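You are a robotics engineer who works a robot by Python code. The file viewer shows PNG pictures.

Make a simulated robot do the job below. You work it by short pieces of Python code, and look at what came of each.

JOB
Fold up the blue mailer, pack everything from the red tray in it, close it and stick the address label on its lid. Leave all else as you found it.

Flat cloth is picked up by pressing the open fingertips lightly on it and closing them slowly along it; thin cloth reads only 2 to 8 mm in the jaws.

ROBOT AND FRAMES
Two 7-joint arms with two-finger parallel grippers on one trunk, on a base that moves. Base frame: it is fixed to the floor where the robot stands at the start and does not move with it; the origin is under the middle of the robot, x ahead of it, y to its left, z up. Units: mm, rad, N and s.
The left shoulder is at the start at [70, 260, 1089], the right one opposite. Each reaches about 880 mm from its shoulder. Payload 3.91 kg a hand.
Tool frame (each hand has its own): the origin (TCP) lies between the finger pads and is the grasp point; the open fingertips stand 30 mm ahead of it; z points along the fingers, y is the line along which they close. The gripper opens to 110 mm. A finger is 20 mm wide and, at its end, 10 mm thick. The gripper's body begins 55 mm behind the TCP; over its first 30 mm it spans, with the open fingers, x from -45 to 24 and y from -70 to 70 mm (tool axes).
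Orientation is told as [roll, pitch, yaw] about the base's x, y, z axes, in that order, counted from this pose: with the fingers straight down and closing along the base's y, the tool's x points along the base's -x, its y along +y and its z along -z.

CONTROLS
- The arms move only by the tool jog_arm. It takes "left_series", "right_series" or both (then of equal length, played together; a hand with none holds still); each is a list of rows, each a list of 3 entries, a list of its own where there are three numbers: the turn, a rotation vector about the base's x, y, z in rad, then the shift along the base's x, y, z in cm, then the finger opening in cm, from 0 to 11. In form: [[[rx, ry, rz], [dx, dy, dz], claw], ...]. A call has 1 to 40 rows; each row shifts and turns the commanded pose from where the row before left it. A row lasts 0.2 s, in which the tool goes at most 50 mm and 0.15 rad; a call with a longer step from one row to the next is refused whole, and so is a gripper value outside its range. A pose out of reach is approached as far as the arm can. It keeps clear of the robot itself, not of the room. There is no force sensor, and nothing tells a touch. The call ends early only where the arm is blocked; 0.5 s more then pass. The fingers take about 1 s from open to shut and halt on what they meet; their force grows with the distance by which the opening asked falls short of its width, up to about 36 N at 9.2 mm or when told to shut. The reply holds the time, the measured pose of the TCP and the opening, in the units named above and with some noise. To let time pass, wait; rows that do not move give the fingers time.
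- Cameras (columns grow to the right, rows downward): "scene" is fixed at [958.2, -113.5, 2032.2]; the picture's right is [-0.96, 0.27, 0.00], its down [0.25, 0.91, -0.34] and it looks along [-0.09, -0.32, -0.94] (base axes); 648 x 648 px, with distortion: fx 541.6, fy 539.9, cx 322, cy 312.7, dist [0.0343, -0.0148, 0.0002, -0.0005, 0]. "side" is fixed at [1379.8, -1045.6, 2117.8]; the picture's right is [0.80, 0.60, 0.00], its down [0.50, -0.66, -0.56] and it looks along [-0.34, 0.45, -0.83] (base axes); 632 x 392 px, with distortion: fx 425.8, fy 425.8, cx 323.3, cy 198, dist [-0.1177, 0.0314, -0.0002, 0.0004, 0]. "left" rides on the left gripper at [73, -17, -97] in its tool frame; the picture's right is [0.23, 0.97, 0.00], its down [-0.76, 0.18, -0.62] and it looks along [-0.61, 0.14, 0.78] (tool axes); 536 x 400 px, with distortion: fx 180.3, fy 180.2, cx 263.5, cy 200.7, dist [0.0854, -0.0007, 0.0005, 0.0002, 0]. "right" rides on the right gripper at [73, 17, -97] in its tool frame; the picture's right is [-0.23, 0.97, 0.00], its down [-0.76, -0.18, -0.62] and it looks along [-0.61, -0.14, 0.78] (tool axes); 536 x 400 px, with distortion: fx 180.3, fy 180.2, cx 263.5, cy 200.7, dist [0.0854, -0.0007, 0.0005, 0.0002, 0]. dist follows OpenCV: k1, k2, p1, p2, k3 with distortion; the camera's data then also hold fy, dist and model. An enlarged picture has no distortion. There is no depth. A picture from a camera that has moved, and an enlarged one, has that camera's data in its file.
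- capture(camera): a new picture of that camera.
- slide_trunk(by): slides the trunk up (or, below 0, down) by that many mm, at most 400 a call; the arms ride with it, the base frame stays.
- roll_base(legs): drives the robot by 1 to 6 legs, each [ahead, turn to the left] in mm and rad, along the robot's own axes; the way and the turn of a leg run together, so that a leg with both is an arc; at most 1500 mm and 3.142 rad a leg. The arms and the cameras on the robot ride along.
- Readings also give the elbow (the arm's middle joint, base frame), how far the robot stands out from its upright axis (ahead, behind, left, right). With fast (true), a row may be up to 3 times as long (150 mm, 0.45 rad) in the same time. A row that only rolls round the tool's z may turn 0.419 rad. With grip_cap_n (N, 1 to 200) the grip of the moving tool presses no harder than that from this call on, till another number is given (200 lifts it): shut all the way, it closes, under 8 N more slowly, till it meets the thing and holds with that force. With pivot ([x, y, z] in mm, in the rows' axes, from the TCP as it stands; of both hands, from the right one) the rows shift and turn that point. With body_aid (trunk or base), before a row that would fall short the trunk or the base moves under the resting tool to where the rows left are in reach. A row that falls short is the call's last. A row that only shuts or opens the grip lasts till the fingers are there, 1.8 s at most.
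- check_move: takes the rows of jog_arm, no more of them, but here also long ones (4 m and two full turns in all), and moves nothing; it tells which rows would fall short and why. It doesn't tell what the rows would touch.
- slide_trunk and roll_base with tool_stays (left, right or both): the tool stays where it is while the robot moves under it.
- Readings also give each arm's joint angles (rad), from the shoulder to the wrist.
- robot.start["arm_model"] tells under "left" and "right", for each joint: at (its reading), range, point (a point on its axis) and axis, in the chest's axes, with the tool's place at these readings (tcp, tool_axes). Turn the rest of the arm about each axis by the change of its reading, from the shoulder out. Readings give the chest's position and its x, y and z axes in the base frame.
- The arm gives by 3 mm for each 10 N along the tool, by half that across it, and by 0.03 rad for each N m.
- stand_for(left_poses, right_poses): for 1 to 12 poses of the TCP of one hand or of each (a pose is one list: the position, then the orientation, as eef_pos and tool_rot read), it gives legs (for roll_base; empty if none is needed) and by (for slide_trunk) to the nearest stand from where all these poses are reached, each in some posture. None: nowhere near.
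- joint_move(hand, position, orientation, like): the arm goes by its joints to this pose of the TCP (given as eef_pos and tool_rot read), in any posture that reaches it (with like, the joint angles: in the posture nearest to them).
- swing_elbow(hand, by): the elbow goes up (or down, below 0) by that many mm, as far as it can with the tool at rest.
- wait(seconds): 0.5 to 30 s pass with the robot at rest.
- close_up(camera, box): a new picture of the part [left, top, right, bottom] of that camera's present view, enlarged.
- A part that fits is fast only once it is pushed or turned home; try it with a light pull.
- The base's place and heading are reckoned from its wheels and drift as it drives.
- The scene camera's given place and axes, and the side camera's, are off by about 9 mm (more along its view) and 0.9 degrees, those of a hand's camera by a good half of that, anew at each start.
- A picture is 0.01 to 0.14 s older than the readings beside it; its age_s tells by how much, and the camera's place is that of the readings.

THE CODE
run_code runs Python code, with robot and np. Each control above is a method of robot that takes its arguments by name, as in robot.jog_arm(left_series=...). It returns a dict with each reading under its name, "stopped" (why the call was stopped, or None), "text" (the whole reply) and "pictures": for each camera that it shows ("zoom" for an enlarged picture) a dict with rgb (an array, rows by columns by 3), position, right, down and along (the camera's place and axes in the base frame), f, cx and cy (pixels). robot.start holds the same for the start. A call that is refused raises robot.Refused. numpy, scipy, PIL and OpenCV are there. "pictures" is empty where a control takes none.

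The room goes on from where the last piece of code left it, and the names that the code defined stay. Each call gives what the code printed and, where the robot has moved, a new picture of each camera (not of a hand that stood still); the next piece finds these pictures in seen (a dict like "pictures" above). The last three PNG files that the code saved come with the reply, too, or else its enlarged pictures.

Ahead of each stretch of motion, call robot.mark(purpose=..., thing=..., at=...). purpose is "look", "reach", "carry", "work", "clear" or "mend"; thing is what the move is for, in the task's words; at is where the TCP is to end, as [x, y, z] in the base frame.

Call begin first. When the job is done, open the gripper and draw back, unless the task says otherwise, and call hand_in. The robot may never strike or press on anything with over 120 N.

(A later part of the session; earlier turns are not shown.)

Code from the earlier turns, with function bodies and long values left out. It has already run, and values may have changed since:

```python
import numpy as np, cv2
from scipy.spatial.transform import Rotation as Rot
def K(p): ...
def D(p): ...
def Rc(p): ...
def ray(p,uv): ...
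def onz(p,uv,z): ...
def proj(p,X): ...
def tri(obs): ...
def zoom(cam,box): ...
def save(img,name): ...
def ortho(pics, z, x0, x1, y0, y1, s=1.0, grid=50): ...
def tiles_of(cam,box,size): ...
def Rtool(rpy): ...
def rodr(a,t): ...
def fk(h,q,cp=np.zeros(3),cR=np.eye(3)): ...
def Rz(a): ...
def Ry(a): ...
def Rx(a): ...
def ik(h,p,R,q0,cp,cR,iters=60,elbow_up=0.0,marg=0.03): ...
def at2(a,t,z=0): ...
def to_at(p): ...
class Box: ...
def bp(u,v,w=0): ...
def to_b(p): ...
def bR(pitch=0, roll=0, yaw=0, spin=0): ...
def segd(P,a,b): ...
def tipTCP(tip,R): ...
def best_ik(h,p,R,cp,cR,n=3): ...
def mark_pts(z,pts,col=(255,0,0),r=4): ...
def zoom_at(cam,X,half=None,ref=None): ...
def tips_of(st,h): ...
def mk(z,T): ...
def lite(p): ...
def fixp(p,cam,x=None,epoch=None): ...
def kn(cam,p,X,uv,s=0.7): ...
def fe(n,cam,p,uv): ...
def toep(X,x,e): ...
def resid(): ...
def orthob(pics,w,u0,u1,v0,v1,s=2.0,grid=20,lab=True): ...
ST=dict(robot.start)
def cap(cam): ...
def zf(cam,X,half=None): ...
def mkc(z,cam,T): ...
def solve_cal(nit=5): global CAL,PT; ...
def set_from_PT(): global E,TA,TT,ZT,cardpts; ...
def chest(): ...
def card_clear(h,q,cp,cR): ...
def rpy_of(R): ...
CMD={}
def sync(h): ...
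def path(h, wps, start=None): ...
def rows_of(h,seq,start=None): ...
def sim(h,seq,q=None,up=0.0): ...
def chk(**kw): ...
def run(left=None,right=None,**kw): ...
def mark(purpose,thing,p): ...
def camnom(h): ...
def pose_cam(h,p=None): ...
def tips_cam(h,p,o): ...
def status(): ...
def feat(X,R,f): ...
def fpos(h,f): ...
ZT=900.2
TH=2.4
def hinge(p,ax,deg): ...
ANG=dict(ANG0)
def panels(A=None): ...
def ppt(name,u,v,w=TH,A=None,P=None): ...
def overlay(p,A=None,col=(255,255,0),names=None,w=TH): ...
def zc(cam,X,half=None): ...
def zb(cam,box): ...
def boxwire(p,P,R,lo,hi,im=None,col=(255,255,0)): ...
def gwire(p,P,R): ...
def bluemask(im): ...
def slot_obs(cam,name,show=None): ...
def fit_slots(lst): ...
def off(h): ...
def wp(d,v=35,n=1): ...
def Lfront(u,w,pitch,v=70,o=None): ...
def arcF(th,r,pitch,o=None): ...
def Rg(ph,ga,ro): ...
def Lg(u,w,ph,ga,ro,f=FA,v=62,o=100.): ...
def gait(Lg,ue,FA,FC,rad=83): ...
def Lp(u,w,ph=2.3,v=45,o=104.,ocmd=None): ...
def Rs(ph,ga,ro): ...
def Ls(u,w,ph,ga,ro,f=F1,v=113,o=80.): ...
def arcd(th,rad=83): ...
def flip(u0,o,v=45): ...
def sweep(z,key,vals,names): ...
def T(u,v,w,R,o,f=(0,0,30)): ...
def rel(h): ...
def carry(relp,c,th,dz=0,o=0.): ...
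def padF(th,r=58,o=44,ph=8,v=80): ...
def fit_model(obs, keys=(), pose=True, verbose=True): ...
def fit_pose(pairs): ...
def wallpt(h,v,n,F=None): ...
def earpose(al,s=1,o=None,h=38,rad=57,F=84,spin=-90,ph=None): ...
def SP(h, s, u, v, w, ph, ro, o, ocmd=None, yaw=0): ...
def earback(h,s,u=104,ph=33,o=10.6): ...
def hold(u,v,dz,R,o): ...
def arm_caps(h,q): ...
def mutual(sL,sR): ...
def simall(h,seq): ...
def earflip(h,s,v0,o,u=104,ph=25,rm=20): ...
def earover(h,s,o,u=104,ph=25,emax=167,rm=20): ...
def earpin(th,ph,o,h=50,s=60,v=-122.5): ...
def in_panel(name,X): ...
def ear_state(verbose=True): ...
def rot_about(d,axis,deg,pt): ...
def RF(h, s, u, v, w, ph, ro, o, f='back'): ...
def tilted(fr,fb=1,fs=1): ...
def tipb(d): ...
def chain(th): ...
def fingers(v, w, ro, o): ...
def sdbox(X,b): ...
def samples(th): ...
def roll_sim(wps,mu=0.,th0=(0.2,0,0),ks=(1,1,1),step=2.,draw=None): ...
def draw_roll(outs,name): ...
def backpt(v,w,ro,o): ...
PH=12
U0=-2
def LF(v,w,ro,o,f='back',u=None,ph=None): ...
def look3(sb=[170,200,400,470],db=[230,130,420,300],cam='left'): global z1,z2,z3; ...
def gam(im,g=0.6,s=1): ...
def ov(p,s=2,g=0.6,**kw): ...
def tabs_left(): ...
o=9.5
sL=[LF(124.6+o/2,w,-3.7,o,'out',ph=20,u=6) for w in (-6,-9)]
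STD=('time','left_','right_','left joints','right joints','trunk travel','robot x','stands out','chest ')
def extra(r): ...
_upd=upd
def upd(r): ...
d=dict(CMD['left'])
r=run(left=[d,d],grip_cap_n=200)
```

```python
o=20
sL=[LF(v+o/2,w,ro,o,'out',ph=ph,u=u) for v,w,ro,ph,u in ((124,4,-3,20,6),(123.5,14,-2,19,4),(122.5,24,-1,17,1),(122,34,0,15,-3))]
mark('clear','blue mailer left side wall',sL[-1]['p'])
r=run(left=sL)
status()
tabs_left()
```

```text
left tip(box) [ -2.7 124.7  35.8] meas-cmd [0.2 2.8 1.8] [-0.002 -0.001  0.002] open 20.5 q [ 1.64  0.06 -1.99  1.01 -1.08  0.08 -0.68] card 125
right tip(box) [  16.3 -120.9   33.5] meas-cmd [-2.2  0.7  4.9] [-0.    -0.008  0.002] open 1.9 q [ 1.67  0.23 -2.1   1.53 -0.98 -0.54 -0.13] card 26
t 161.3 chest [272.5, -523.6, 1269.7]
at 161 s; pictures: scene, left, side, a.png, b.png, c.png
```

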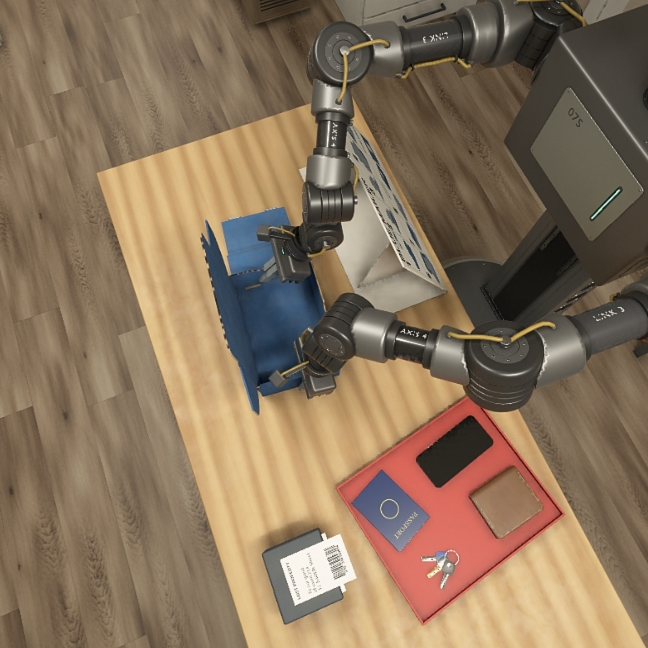

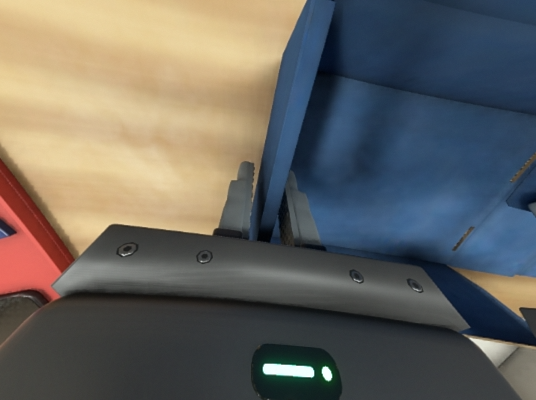

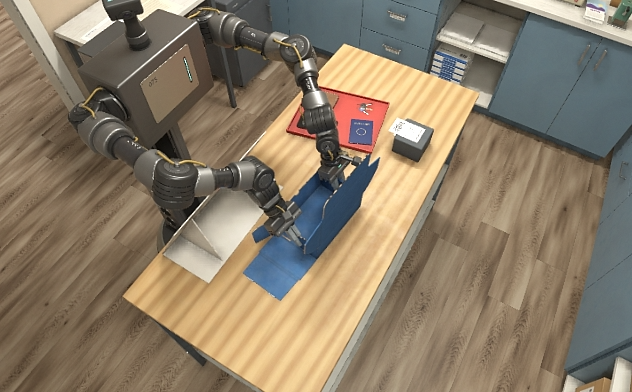

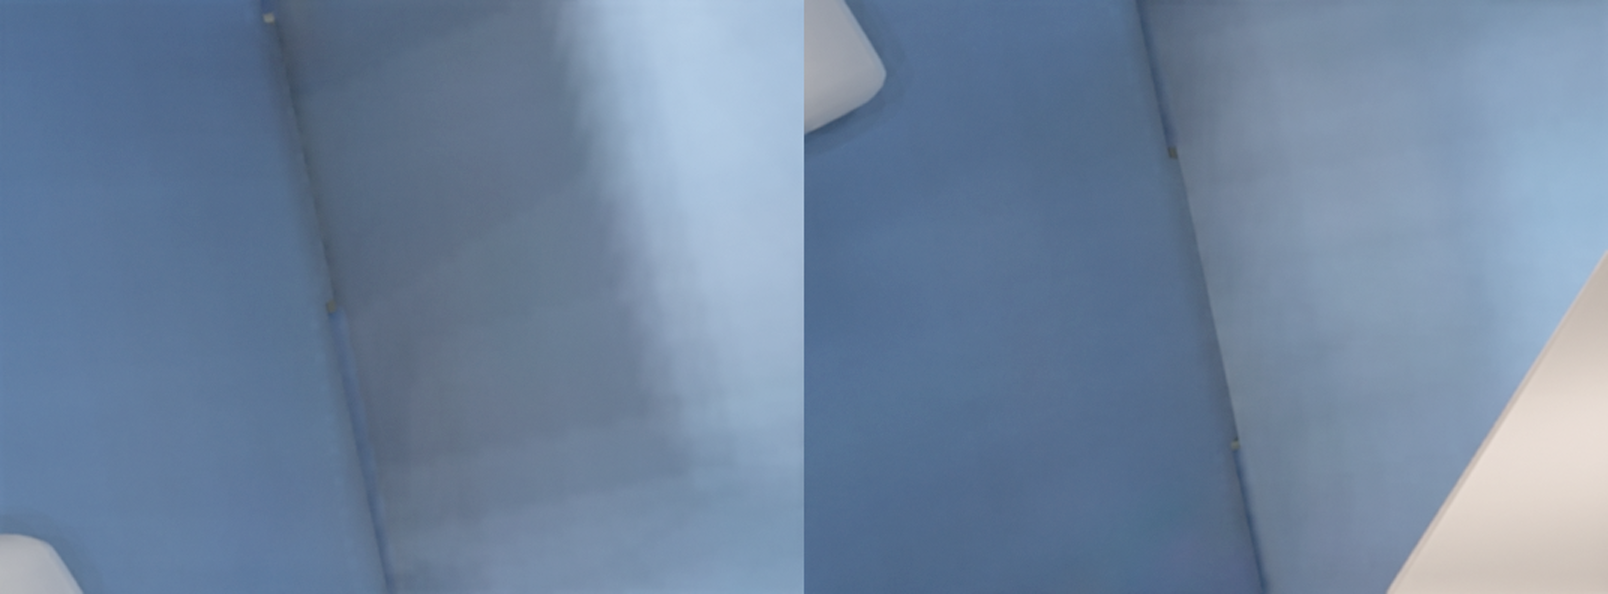

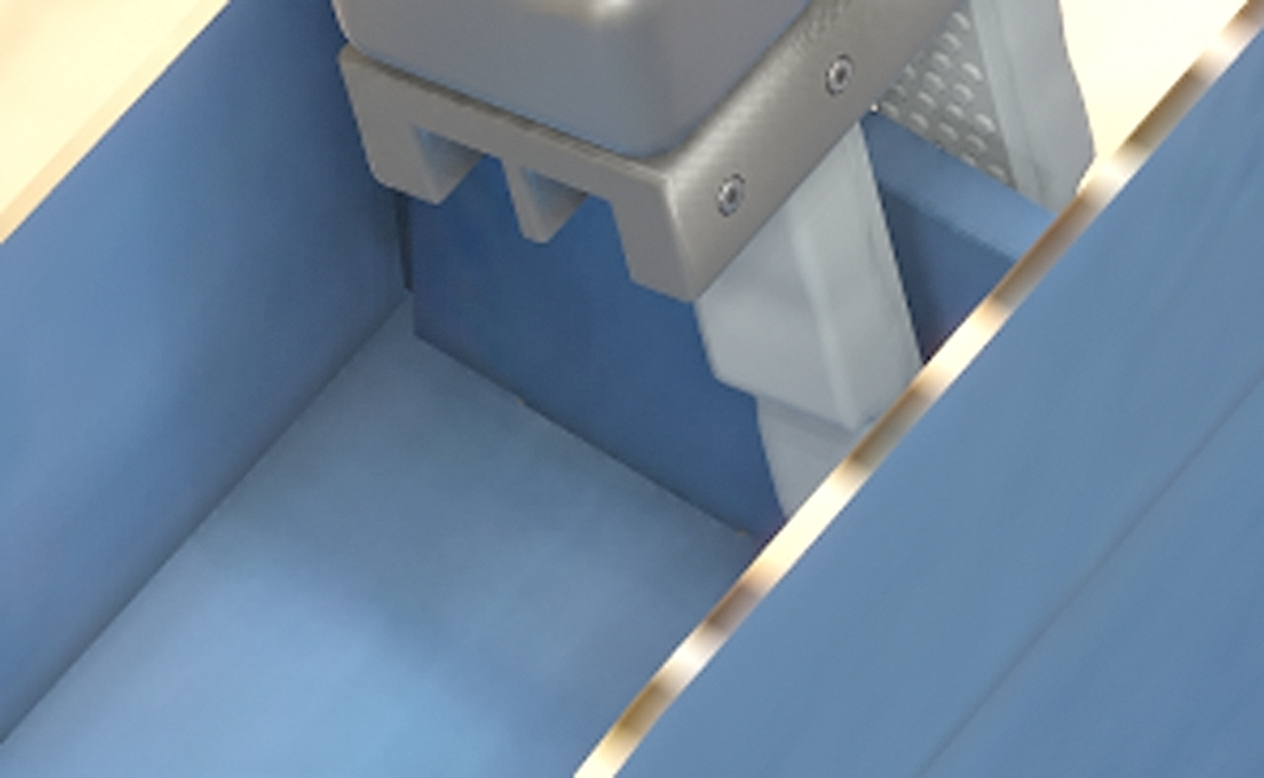

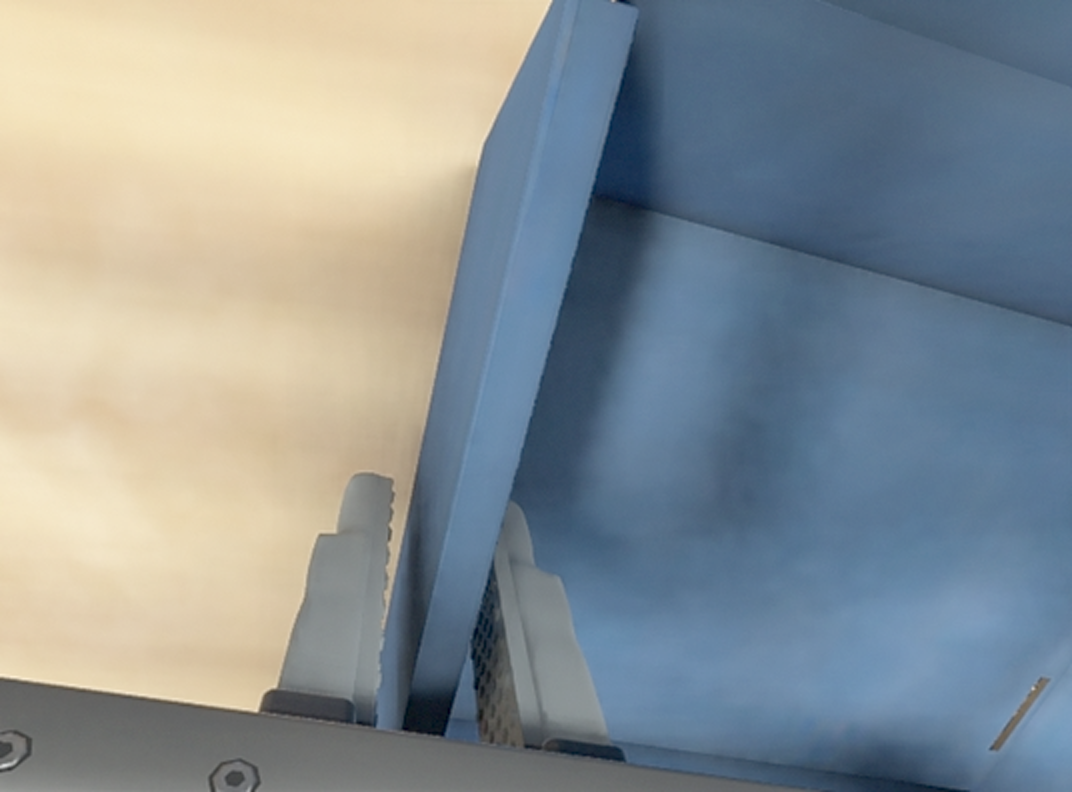

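```python
z1=zb('scene',[190,195,370,420]);z2=zb('side',[230,135,400,305]);z3=zb('left',[400,130,536,340])
save(overlay(z1,w=TH/2),'a.png');save(overlay(z2,w=TH/2),'b.png');save(overlay(z3,w=TH/2),'c.png')
```

```text
at 161 s; pictures: a.png, b.png, c.png
```

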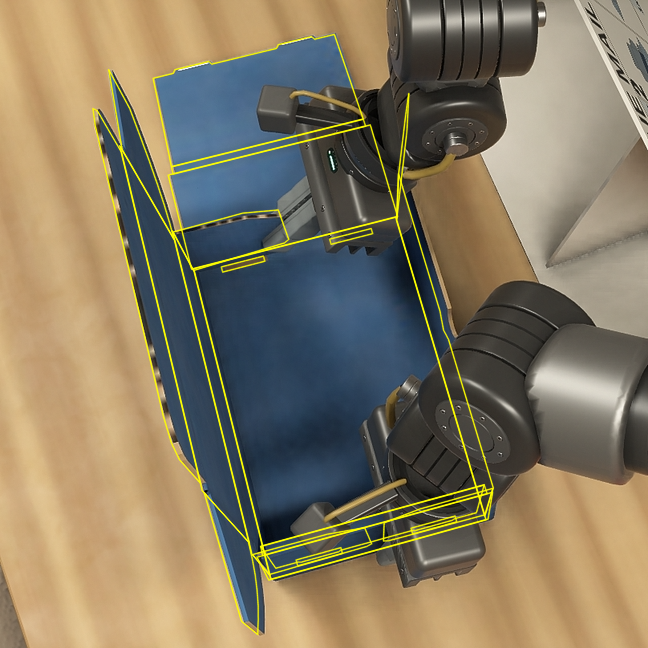

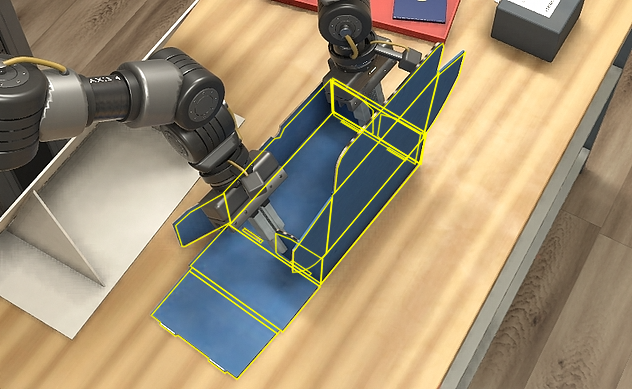

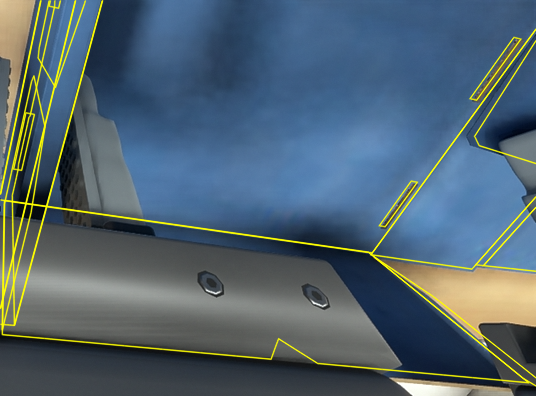

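```python
za=zb('scene',[215,195,305,285]);zb_=zb('scene',[240,330,350,440]);zc_=zb('side',[235,205,335,305])
save(za['rgb'],'a.png');save(gam(zb_['rgb'],.8),'b.png');save(cv2.resize(zc_['rgb'],None,fx=2,fy=2,interpolation=cv2.INTER_CUBIC),'c.png')
```

```text
at 161 s; pictures: a.png, b.png, c.png
```

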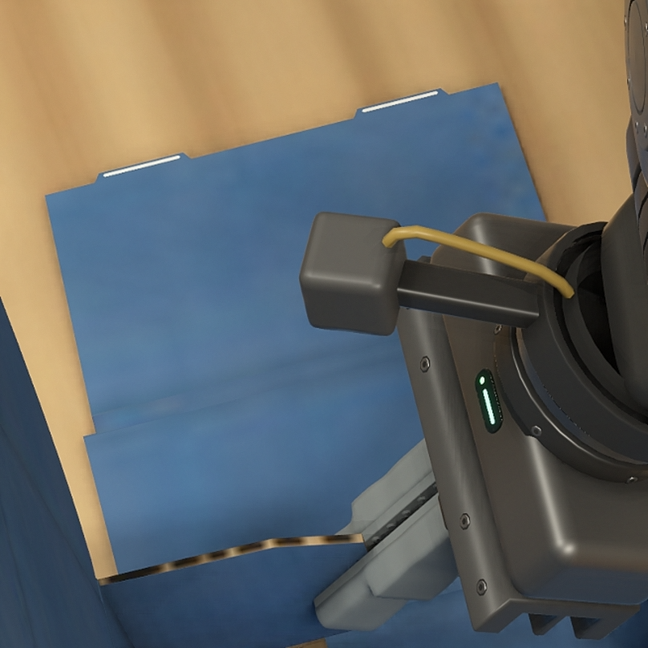

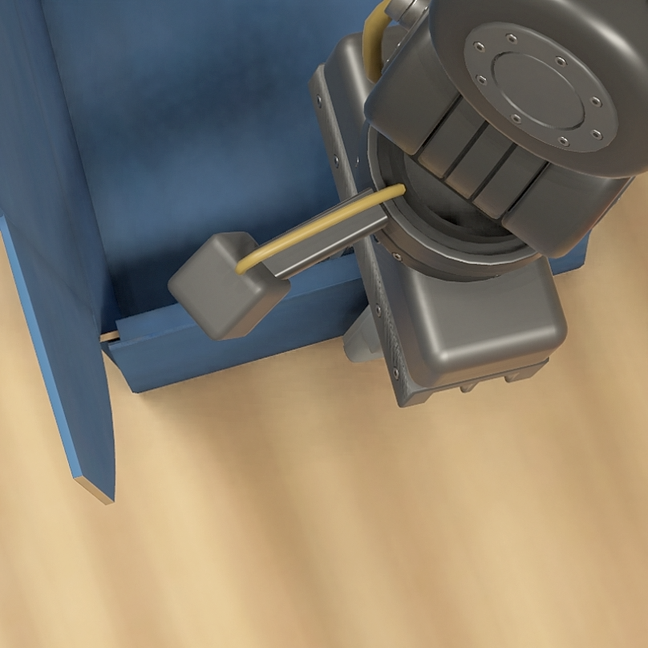

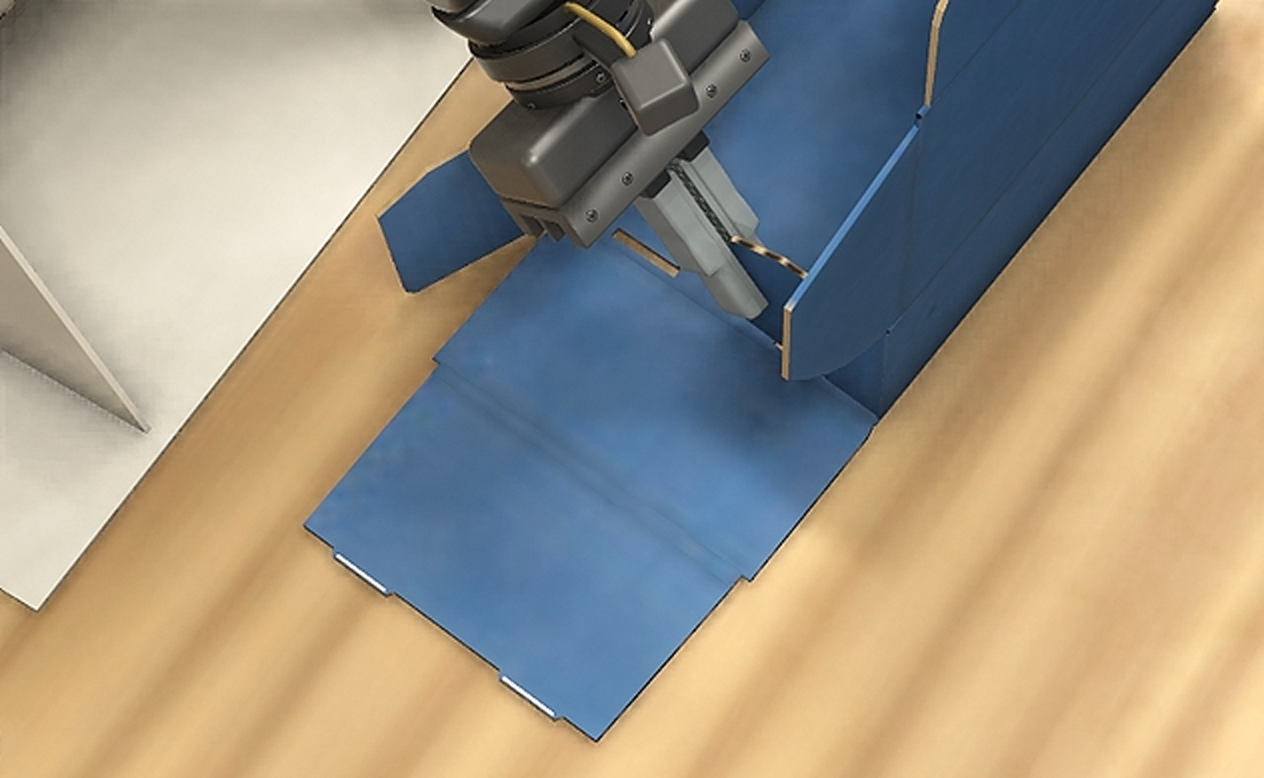

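```python
h2=lambda x,y:(x/2-.25,y/2-.25)
obs=[(za,'iR',75.6,-296,TH,(46,195)),(za,'iR',-75.6,-296,TH,(498,83)),(za,'oR',82.6,-208.5,TH,(84,436)),
 (zb_,'oL',82.6,126,0,(133,392)),(zb_,'oL',-82.6,126,0,(583,265)),(zb_,'oL',82.6,208.5,0,(110,347)),(zb_,'wL',234,188,TH,(115,500)),(zb_,'wL',291,188,TH,(83,476)),
 (zc_,'iR',-75.6,-296,TH,h2(304,524)),(zc_,'iR',75.6,-296,TH,h2(597,738)),(zc_,'oR',-82.6,-208.5,TH,h2(433,358)),(zc_,'oR',82.6,-208.5,TH,h2(750,579)),
 (zc_,'eFR',-146,-199.5,TH,h2(379,218)),(zc_,'eFR',-88.5,-199.5,TH,h2(403,287)),(zc_,'eFR',-158.5,-174.5,TH,h2(428,174)),(zc_,'wR',291,-188,TH,h2(785,306)),(zc_,'wR',234,-188,TH,h2(784,378))]
fit_model(obs,['Bk','F','eFR'])
ANG0=dict(ANG)
qR=np.array(ST['right_joint angles']);cp,cR=chest()
def reachq(h,d,q0=None,n=12):
    # posture by going straight from the present command
    seq=path(h,[wp(d,25)]);q=np.array(ST[h+'_joint angles'])
    for s in seq: q,e,er=ik(h,s['p'],s['R'],q,cp,cR,iters=25)
    return q,e+100*er
for spin in (90,-90):
  for ph in (0,-8,-15):
    out=[]
    for al in (-20,30,90,164):
        d=earpose(al,s=-1,F=ANG['F'],spin=spin,ph=ph);q,e=reachq('right',d);out.append((round(card_clear('right',q,cp,cR)),round(e)))
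    print(spin,ph,out,q.round(2))
```

```text
box [ 874.4 -578.2  900.2] 2.15 {'Bk': 86.6, 'F': 86.7, 'eFR': -23.8} res [0.8 0.6 0.2 0.7 0.3 0.5 0.3 0.5 0.7 1.1 0.7 0.3 0.7 0.8 1.1 0.6 1. ]
90 0 [(13, 0), (49, 0), (48, 0), (46, 0)] [ 1.57  0.11 -1.72  1.18 -1.44  0.06  1.19]
90 -8 [(38, 0), (57, 0), (57, 0), (54, 0)] [ 1.6   0.03 -1.84  0.96 -1.44  0.31  1.05]
90 -15 [(51, 0), (63, 0), (56, 0), (54, 0)] [ 1.62 -0.12 -2.11  0.67 -1.44  0.66  0.87]
-90 0 [(10, 0), (54, 0), (79, 0), (68, 0)] [ 1.85  0.01 -2.33  1.35 -0.87  0.43 -1.63]
-90 -8 [(36, 0), (78, 0), (86, 0), (79, 0)] [ 1.82 -0.04 -2.4   1.18 -0.87  0.66 -1.72]
-90 -15 [(49, 0), (83, 0), (82, 0), (76, 0)] [ 1.78 -0.11 -2.5   1.01 -0.86  0.9  -1.79]
at 161 s; pictures: none, as the robot has not moved
```

```python
def post(al,w=36,rad=55,ph=3,F=None,s=-1):
    F=ANG['F'] if F is None else F;a=np.radians(al);e=np.array([np.sin(a),s*np.cos(a)]);n=np.array([np.cos(a),-s*np.sin(a)])
    sup=10*abs(n[0])+12*abs(n[1])+1.4;c=np.array([-81-w/np.tan(np.radians(F)),s*122.5])+rad*e-sup*n
    return T(c[0],c[1],w,bR(pitch=ph,spin=180),0)
VH=64
def fpin(h,o,dz=0,roll=-10,F=None):
    F=ANG['F'] if F is None else F;R=bR(pitch=90-F,roll=roll,spin=-90)
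    return T(-81-h/np.tan(np.radians(F)),VH,h+dz,R,o)
def mix(d0,d1,fp,fr,w=None,o=None):
    rv=Rot.from_matrix(d1['R']@d0['R'].T).as_rotvec();R=Rot.from_rotvec(rv*fr).as_matrix()@d0['R']
    t0=d0['p']+d0['R'][:,2]*30;t1=d1['p']+d1['R'][:,2]*30;t=t0+(t1-t0)*fp
    if w is not None: t[2]=ZT+w
    return dict(p=t-R[:,2]*30,R=R,o=float(d1['o'] if o is None else o))
L0=dict(CMD['left']);L1=fpin(34,34)
sL=path('left',[wp(mix(L0,L1,0.02,0.08,65,30),40),wp(mix(L0,L1,0.06,0.17,96,34),40),wp(mix(L0,L1,0.5,0.5,104,34),40),wp(mix(L0,L1,0.97,0.82,98,34),40),wp(mix(L0,L1,1,0.91,68,34),40),wp(L1,40)])
sL+=[dict(L1,o=0.)]*2
R0=dict(CMD['right']);R1=post(-38,ph=-5)
sR=path('right',[(None,None,22,40),wp(mix(R0,R1,0.03,0.17,56,22),40),wp(mix(R0,R1,0.08,0.34,84,22),40),wp(mix(R0,R1,0.5,0.68,100,0),40),wp(mix(R0,R1,1,1,92,0),40),wp(R1,30)])
print(len(sL),len(sR));print(simall('left',sL));print(simall('right',sR));print(mutual(sL,sR));chk(left=sL,right=sR)
for d in sR: print('R',tipb(d),d['o'],'cam',to_b(d['p']+d['R']@[77,17,-108]).round(0))
for d in sL: print('L',tipb(d),d['o'],'cam',to_b(d['p']+d['R']@[77,-17,-108]).round(0))
```

```text
17 9
([137, 143, 149, 144, 140, 133, 124, 111, 98, 85, 74, 78, 83, 90, 96, 96, 96], 0, array([ 1.49,  0.13, -1.57,  1.16, -1.35, -0.01,  0.91]))
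([25, 55, 79, 78, 74, 57, 38, 41, 39], 0, array([ 1.71,  0.34, -1.97,  1.59, -1.24,  0.21, -0.21]))
[106, 101, 100, 105, 113, 126, 141, 135, 134, 127, 121, 116, 114, 113, 114, 114, 114]
left 17 rows; sim (np.float64(0.0), 74, array([ 1.49,  0.13, -1.57,  1.16, -1.35, -0.01,  0.91])) | every row is in reach
right 9 rows; sim (np.float64(0.0), 25, array([ 1.71,  0.34, -1.97,  1.59, -1.24,  0.21, -0.21])) | every row is in reach
R [  20.5 -122.2   28.5] 22 cam [  -3. -138.  185.]
R [  16.  -123.2   56. ] 22.0 cam [  12. -140.  214.]
R [   8.4 -124.8   84. ] 22.0 cam [  25. -142.  241.]
R [ -23.1 -131.8   91.8] 0.0 cam [  13. -149.  246.]
R [ -54.8 -138.9  100. ] 0.0 cam [   1. -156.  248.]
R [ -92.4 -147.2   95.8] 0.0 cam [ -20. -164.  236.]
R [-130.1 -155.6   92. ] 0.0 cam [ -41. -173.  223.]
R [-130.1 -155.6   64. ] 0.0 cam [ -41. -173.  195.]
R [-130.1 -155.6   36. ] 0.0 cam [ -41. -173.  167.]
L [ -0.9 120.5  65. ] 30.0 cam [ 39. 147. 217.]
L [ -2.5 119.3  80.5] 34.0 cam [ 37. 151. 231.]
L [ -4.2 118.2  96. ] 34.0 cam [ 35. 155. 245.]
L [-13.5 112.   98. ] 34.0 cam [ 24. 159. 245.]
L [-22.7 105.7  99.9] 34.0 cam [ 12. 162. 245.]
L [-31.9  99.3 102. ] 34.0 cam [ -1. 164. 244.]
L [-41.1  92.8 104. ] 34.0 cam [-16. 166. 243.]
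L [-51.   86.1 102.5] 34.0 cam [-32. 166. 239.]
L [-60.9  79.4 100.9] 34.0 cam [-49. 165. 234.]
L [-70.7  72.6  99.5] 34.0 cam [-67. 164. 230.]
L [-80.5  65.7  98. ] 34.0 cam [-85. 161. 225.]
L [-81.7  64.9  83. ] 34.0 cam [-91. 162. 209.]
L [-83.  64.  68.] 34.0 cam [-97. 162. 192.]
L [-83.  64.  51.] 34.0 cam [-103.  163.  174.]
L [-83.  64.  34.] 34.0 cam [-108.  164.  155.]
L [-83.  64.  34.] 0.0 cam [-108.  164.  155.]
L [-83.  64.  34.] 0.0 cam [-108.  164.  155.]
at 161 s; pictures: scene, side
```

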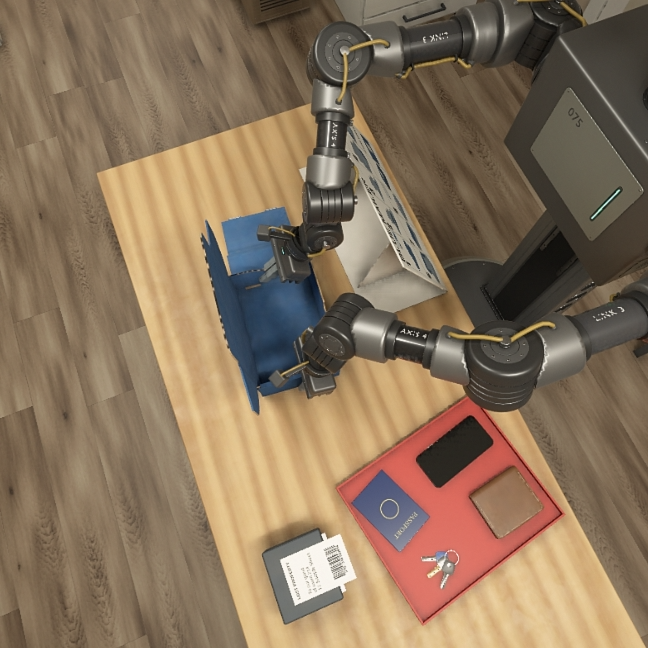

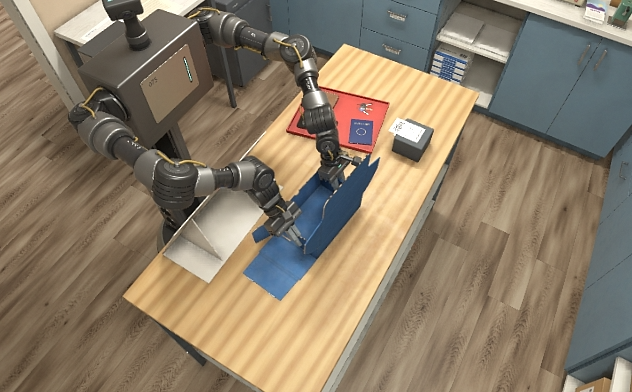

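```python
sR2=[dict(R0)]*3+[sR[0]]+sR+[sR[-1]]*0
print(mutual(sL,sR2))
mark('reach','blue mailer front wall and front right ear',R1['p'])
r=run(left=sL,right=sR2)
status()
ANG['eBR']=85
z1=zb('scene',[190,195,390,420]);z2=zb('side',[230,135,400,305]);z3=fixp(cap('right'),'right')
save(overlay(z1,w=TH/2),'a.png');save(overlay(z2,w=TH/2),'b.png');save(overlay(z3,w=TH/2,names=['eFR','eBR','F','slotRf','slotRb','oR']),'c.png')
```

```text
[106, 112, 120, 118, 117, 100, 91, 96, 104, 106, 110, 111, 114, 113, 114, 114, 114]
left tip(box) [-82.4  67.4  33.9] meas-cmd [ 0.7  3.4 -0.1] [ 0.001  0.007 -0.   ] open 2.6 q [ 1.61  0.13 -1.83  1.24 -1.17  0.17  1.03] card 95
right tip(box) [-131.1 -155.4   36.2] meas-cmd [-1.1  0.1  0.2] [-0.001 -0.002 -0.003] open 0.0 q [ 1.75  0.33 -2.04  1.62 -1.17  0.23 -0.17] card 38
t 166.3 chest [273.9, -523.0, 1268.2]
at 166 s; pictures: scene, right, left, side, a.png, b.png, c.png
```

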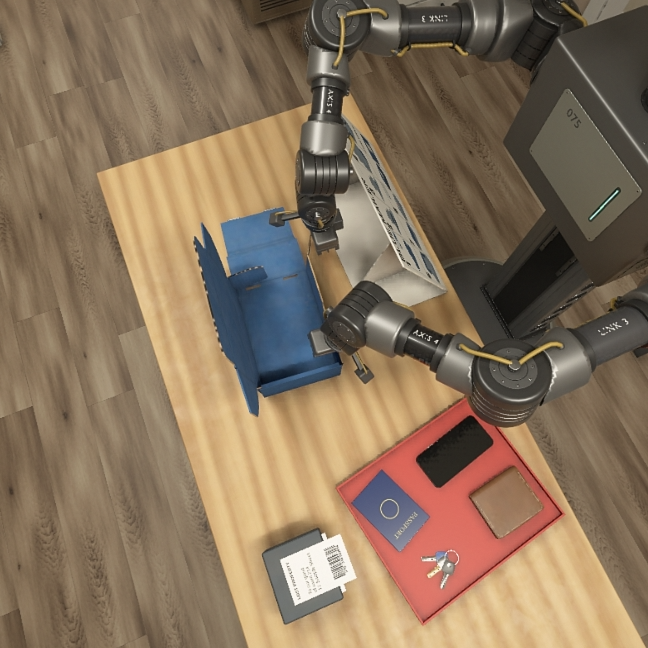

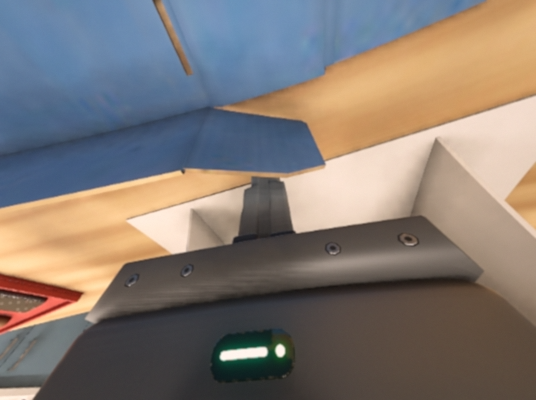

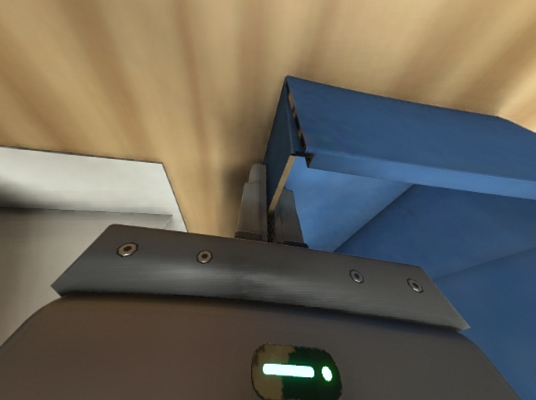

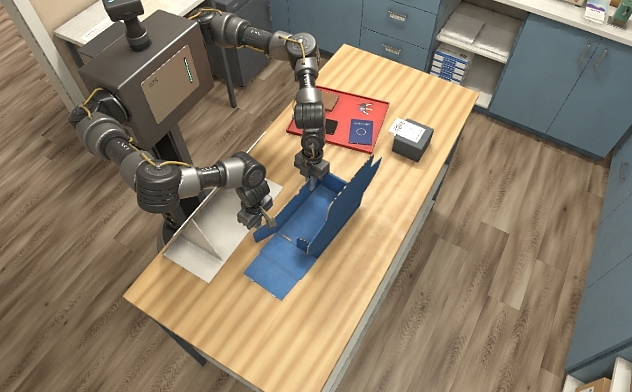

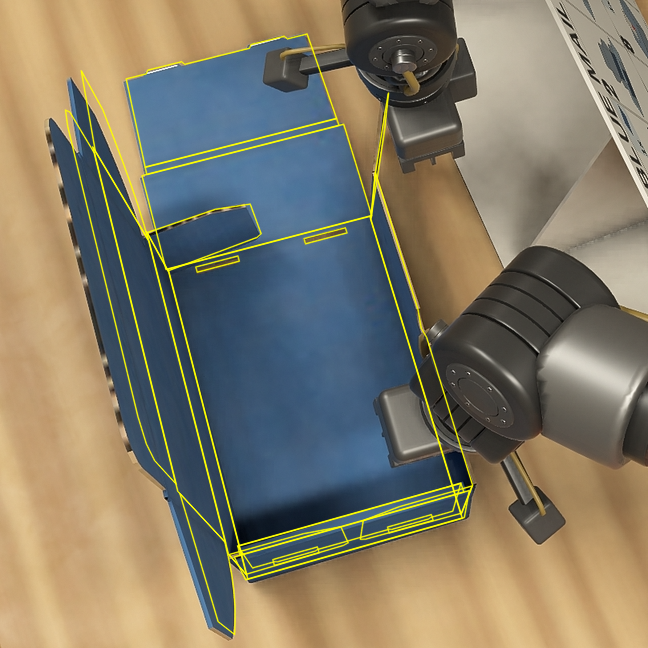

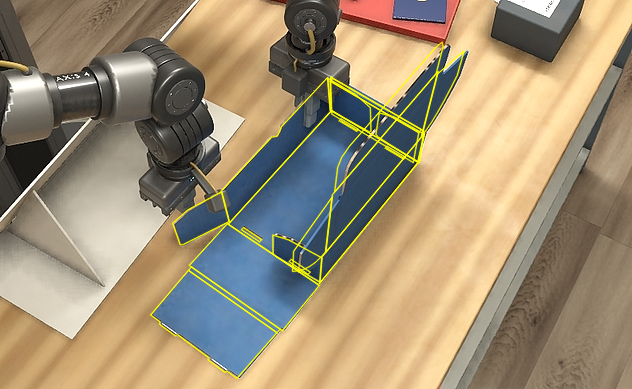

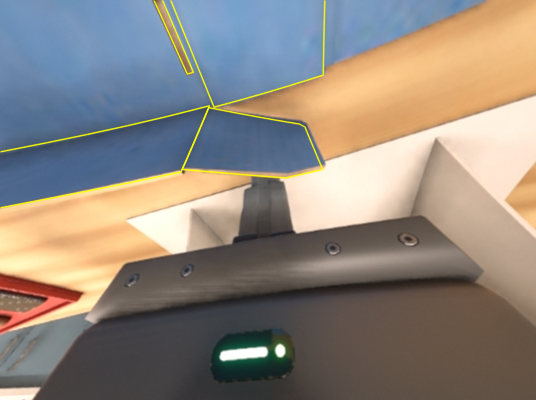

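```python
ANG['Bk']=84.
als=[(-28,-4),(-12,-2),(8,0),(30,1),(52,2),(74,3),(96,3),(117,3),(136,3),(152,3),(162,3),(167,3),(167,3)]
sR=[post(a,ph=p) for a,p in als]+[post(a,w=w,ph=3) for a,w in ((155,44),(138,62),(122,84),(112,102))]
sL=[fpin(34,0,dz=-4),fpin(34,0,dz=-7)]
print(simall('right',sR));print(mutual(sL,sR))
mark('work','blue mailer front right ear',sR[12]['p'])
r=run(left=sL,right=sR[:13]);status()
ANG['eFR']=167
z3=fixp(cap('right'),'right');z2=zb('side',[260,180,330,250]);z1=zb('scene',[250,240,360,350])
save(overlay(z1,w=TH/2),'a.png');save(overlay(z2,w=TH/2),'b.png');zr=zb('right',[170,60,400,260]);save(overlay(zr,w=TH/2,names=['eFR','eBR','F','slotRf','slotRb','oR']),'c.png')
```

```text
([41, 47, 58, 71, 75, 77, 78, 77, 76, 75, 73, 72, 72, 80, 94, 110, 119], 0, array([ 1.84,  0.16, -2.07,  1.22, -1.2 ,  0.35, -0.37]))
[121, 130, 135, 135, 129, 116, 98, 81, 62, 46, 36, 32, 32, 44, 64, 84, 99]
left tip(box) [-83.1  65.9  32.7] meas-cmd [-0.2  1.9  5.7] [-0.001  0.     0.006] open 2.6 q [ 1.6   0.13 -1.83  1.23 -1.16  0.16  1.03] card 94
right tip(box) [-57.7 -72.9  36.2] meas-cmd [-0.5 -0.9  0.2] [ 0.001 -0.    -0.002] open 0.0 q [ 1.72  0.08 -2.06  1.23 -1.14  0.24 -0.27] card 73
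t 169.6 chest [272.4, -521.4, 1270.1]
at 170 s; pictures: scene, right, side, a.png, b.png, c.png
```

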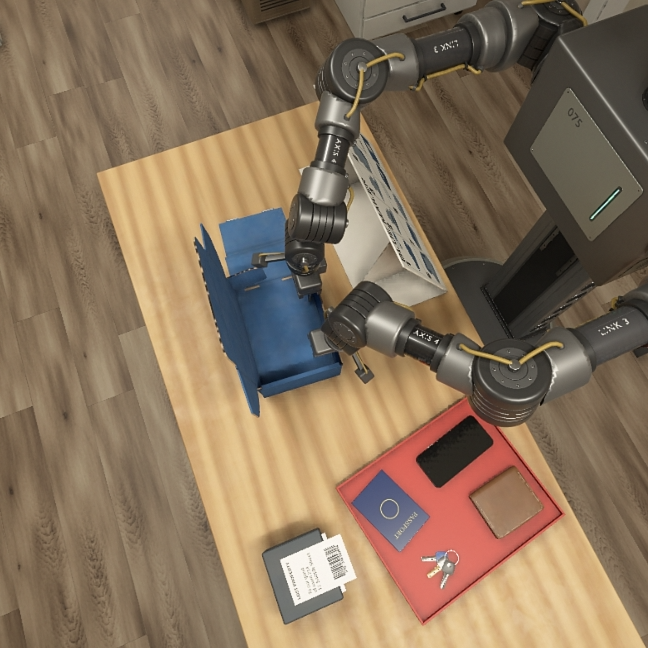

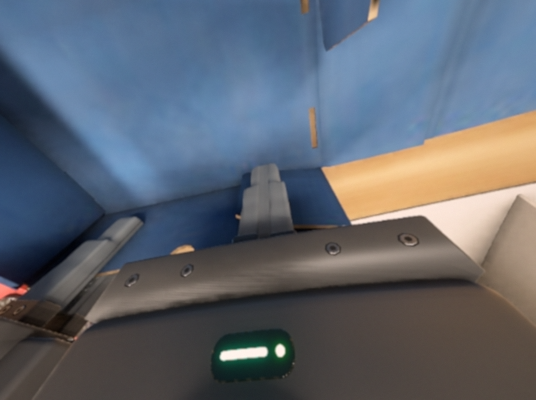

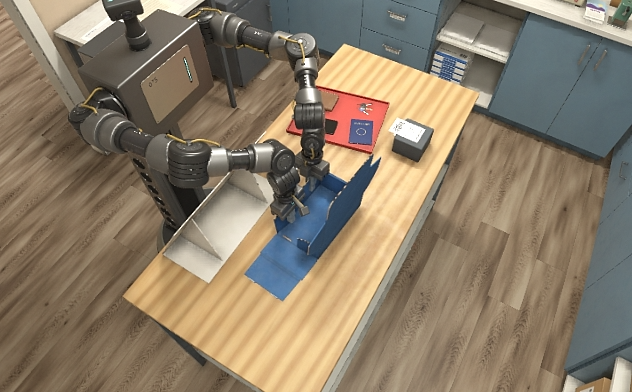

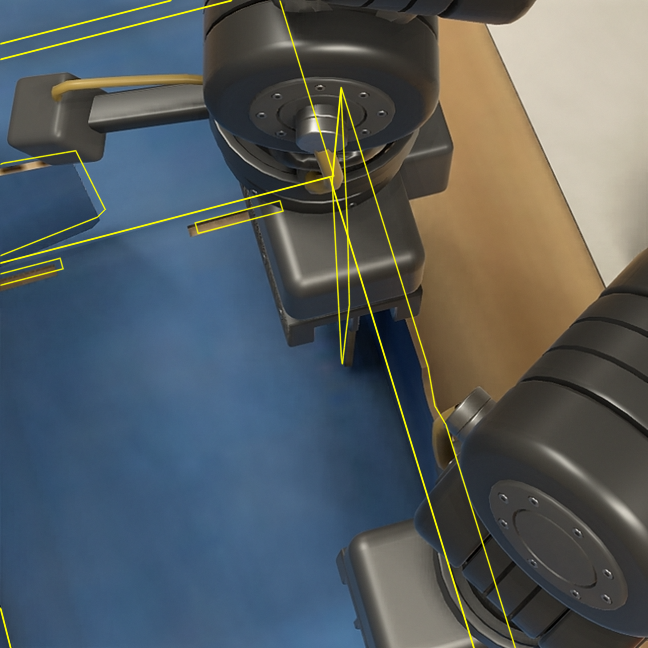

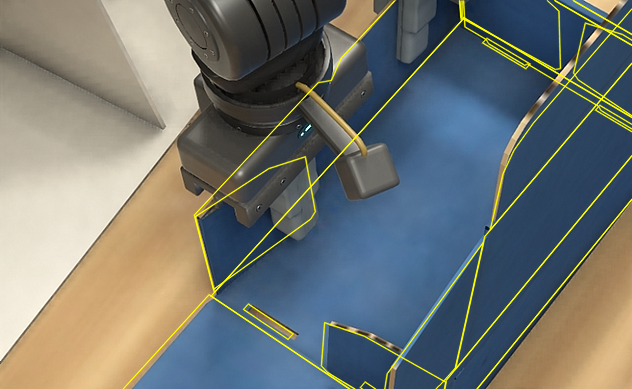

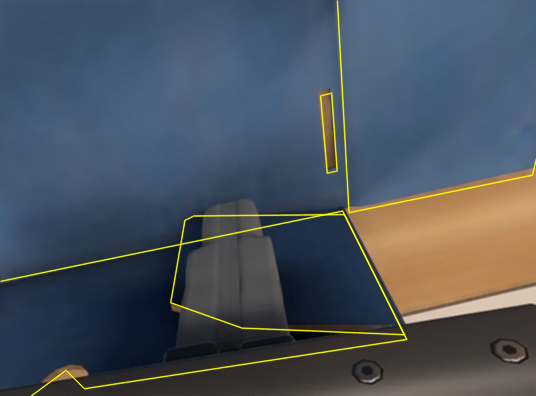

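```python
mark('clear','blue mailer front right ear',sR[-1]['p'])
r=run(right=sR[13:]);status()
ANG['eFR']=86
z3=fixp(cap('right'),'right');z2=zb('side',[235,190,335,305]);z1=zb('scene',[205,195,335,325])
save(z1['rgb'],'a.png');save(cv2.resize(z2['rgb'],None,fx=2,fy=2,interpolation=cv2.INTER_CUBIC),'b.png');zr=zb('right',[170,0,450,260]);save(overlay(zr,w=TH/2,names=['eFR','eBR','F','slotRf','slotRb','oR']),'c.png')
```

```text
left tip(box) [-83.2  65.9  32.7] meas-cmd [-0.3  1.9  5.7] [-0.001  0.     0.005] open 2.6 q [ 1.6   0.13 -1.83  1.23 -1.16  0.16  1.03] card 94
right tip(box) [ -30.2 -118.   103.4] meas-cmd [-0.3 -1.   1.4] [ 0.001 -0.     0.   ] open 0.0 q [ 1.83  0.16 -2.06  1.22 -1.21  0.35 -0.38] card 119
t 170.9 chest [272.4, -521.5, 1270.1]
at 171 s; pictures: scene, right, side, a.png, b.png, c.png
```

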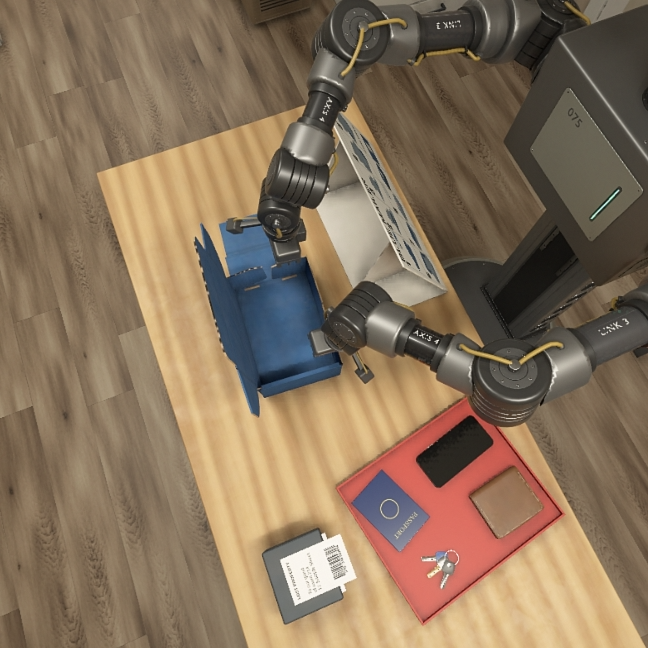

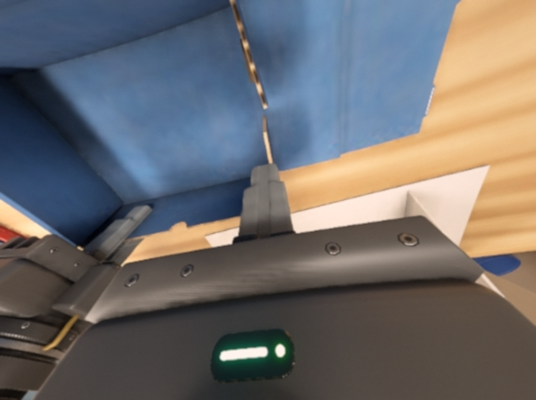

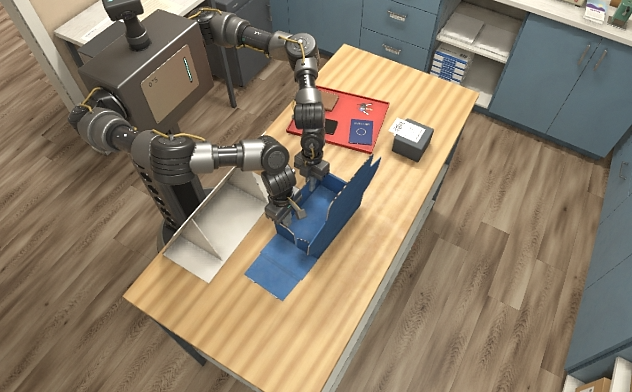

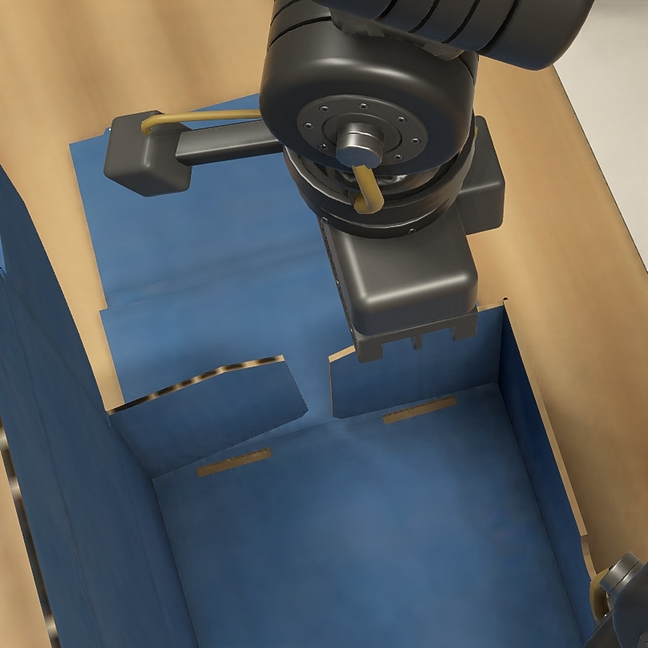

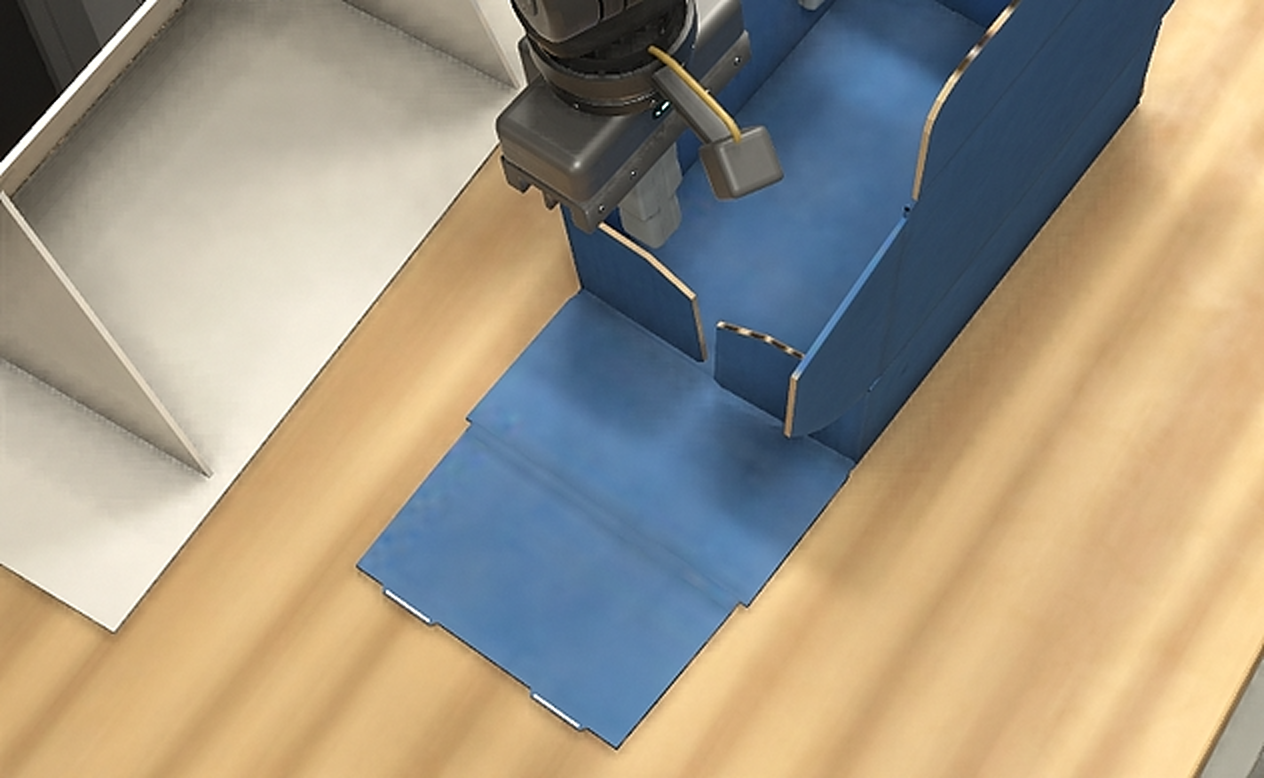

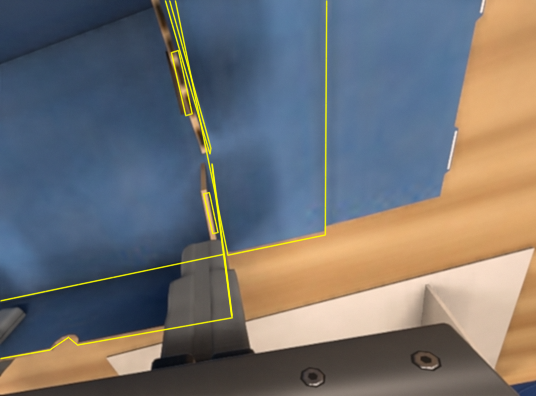

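```python
obs=[(z1,'iR',75.6,-296,TH,(69,143)),(z1,'oR',82.6,-208.5,TH,(101,310)),(z1,'base',81-1.4,-122.5,TH,(153,479)),(z1,'base',-81+1.4,-122.5,TH,(498,384)),
 (z1,'eBR',146,-199.5,TH/2,(282,358)),(z1,'eFR',-146,-199.5,TH/2,(330,360)),(z1,'F',-164,-122.5,TH/2,(505,305)),
 (z2,'iR',-75.6,-296,TH,h2(357,565)),(z2,'iR',75.6,-296,TH,h2(617,746)),(z2,'oR',-82.6,-208.5,TH,h2(466,419)),(z2,'oR',82.6,-208.5,TH,h2(748,605)),
 (z2,'eFR',-146,-199.5,TH/2,h2(694,296)),(z2,'eBR',146,-199.5,TH/2,h2(719,325)),(z2,'wR',291,-188,TH,h2(791,375)),(z2,'wR',234,-188,TH,h2(787,435)),(z2,'Bk',81,122.5,0,h2(1141,103))]
fit_model(obs,['Bk','F','eFR','eBR'])
def RFr(v,w,ro,o,f='back',u=None,ph=None): return RF('right',-1,U0 if u is None else u,v,w,PH if ph is None else ph,ro,o,f)
Lh=dict(CMD['left'])
def ltilt(fr):
    d=dict(Lh);d['p']=d['p']+[0,0,5.0*min(1,fr*3)];return rot_about(d,(-1,0,0),6*fr,bp(0,126,0))
R0=dict(CMD['right']);R1=RFr(309,9,25,0)
sR=path('right',[wp(mix(R0,R1,0.5,0.45,100),42),wp(mix(R0,R1,0.85,0.75,84),42),wp(mix(R0,R1,1.02,0.9,50),40),wp(R1,25)])
sL=[Lh]*2+[ltilt(f) for f in (0.15,0.35,0.55,0.75,0.9,1)]
print(simall('right',sR));print(simall('left',sL));print(mutual(sL,sR));chk(left=sL,right=sR)
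for d in sR: print('R',tipb(d),d['o'])
print(tipb(sL[0]),tipb(sL[-1]))
```

```text
box [ 875.7 -575.9  900.2] 3.14 {'Bk': 84.9, 'F': 86.7, 'eFR': 88.8, 'eBR': 84.3} res [0.7 1.2 0.4 1.5 0.7 0.3 1.6 0.9 0.4 2.2 0.7 0.2 0.7 1.  0.9 2.1]
([116, 113, 108, 94, 80, 67, 59, 45, 35], 0, array([ 1.59,  0.8 , -2.03,  1.31, -0.69,  0.33, -0.79]))
([92, 92, 95, 98, 100, 101, 102, 102], 0, array([ 1.58,  0.2 , -1.79,  1.27, -1.1 ,  0.18,  1.  ]))
[136, 174, 214, 256, 298, 319, 341, 342, 344]
left 8 rows; sim (np.float64(0.0), 92, array([ 1.58,  0.2 , -1.79,  1.27, -1.1 ,  0.18,  1.  ])) | every row is in reach
right 9 rows; sim (np.float64(0.0), 35, array([ 1.59,  0.8 , -2.03,  1.31, -0.69,  0.33, -0.79])) | every row is in reach
R [ -27.8 -152.   101.2] 0.0
R [ -22.6 -185.2  100.5] 0.0
R [ -17.5 -218.5  100. ] 0.0
R [ -12.1 -253.3   91.9] 0.0
R [  -6.6 -288.2   84. ] 0.0
R [  -4.  -305.1   67. ] 0.0
R [  -1.4 -322.    50. ] 0.0
R [  -1.7 -320.1   27.4] 0.0
R [  -2.  -318.1    4.8] 0.0
[-82.9  63.   27. ] [-82.9  66.7  38.4]
at 171 s; pictures: scene, side
```

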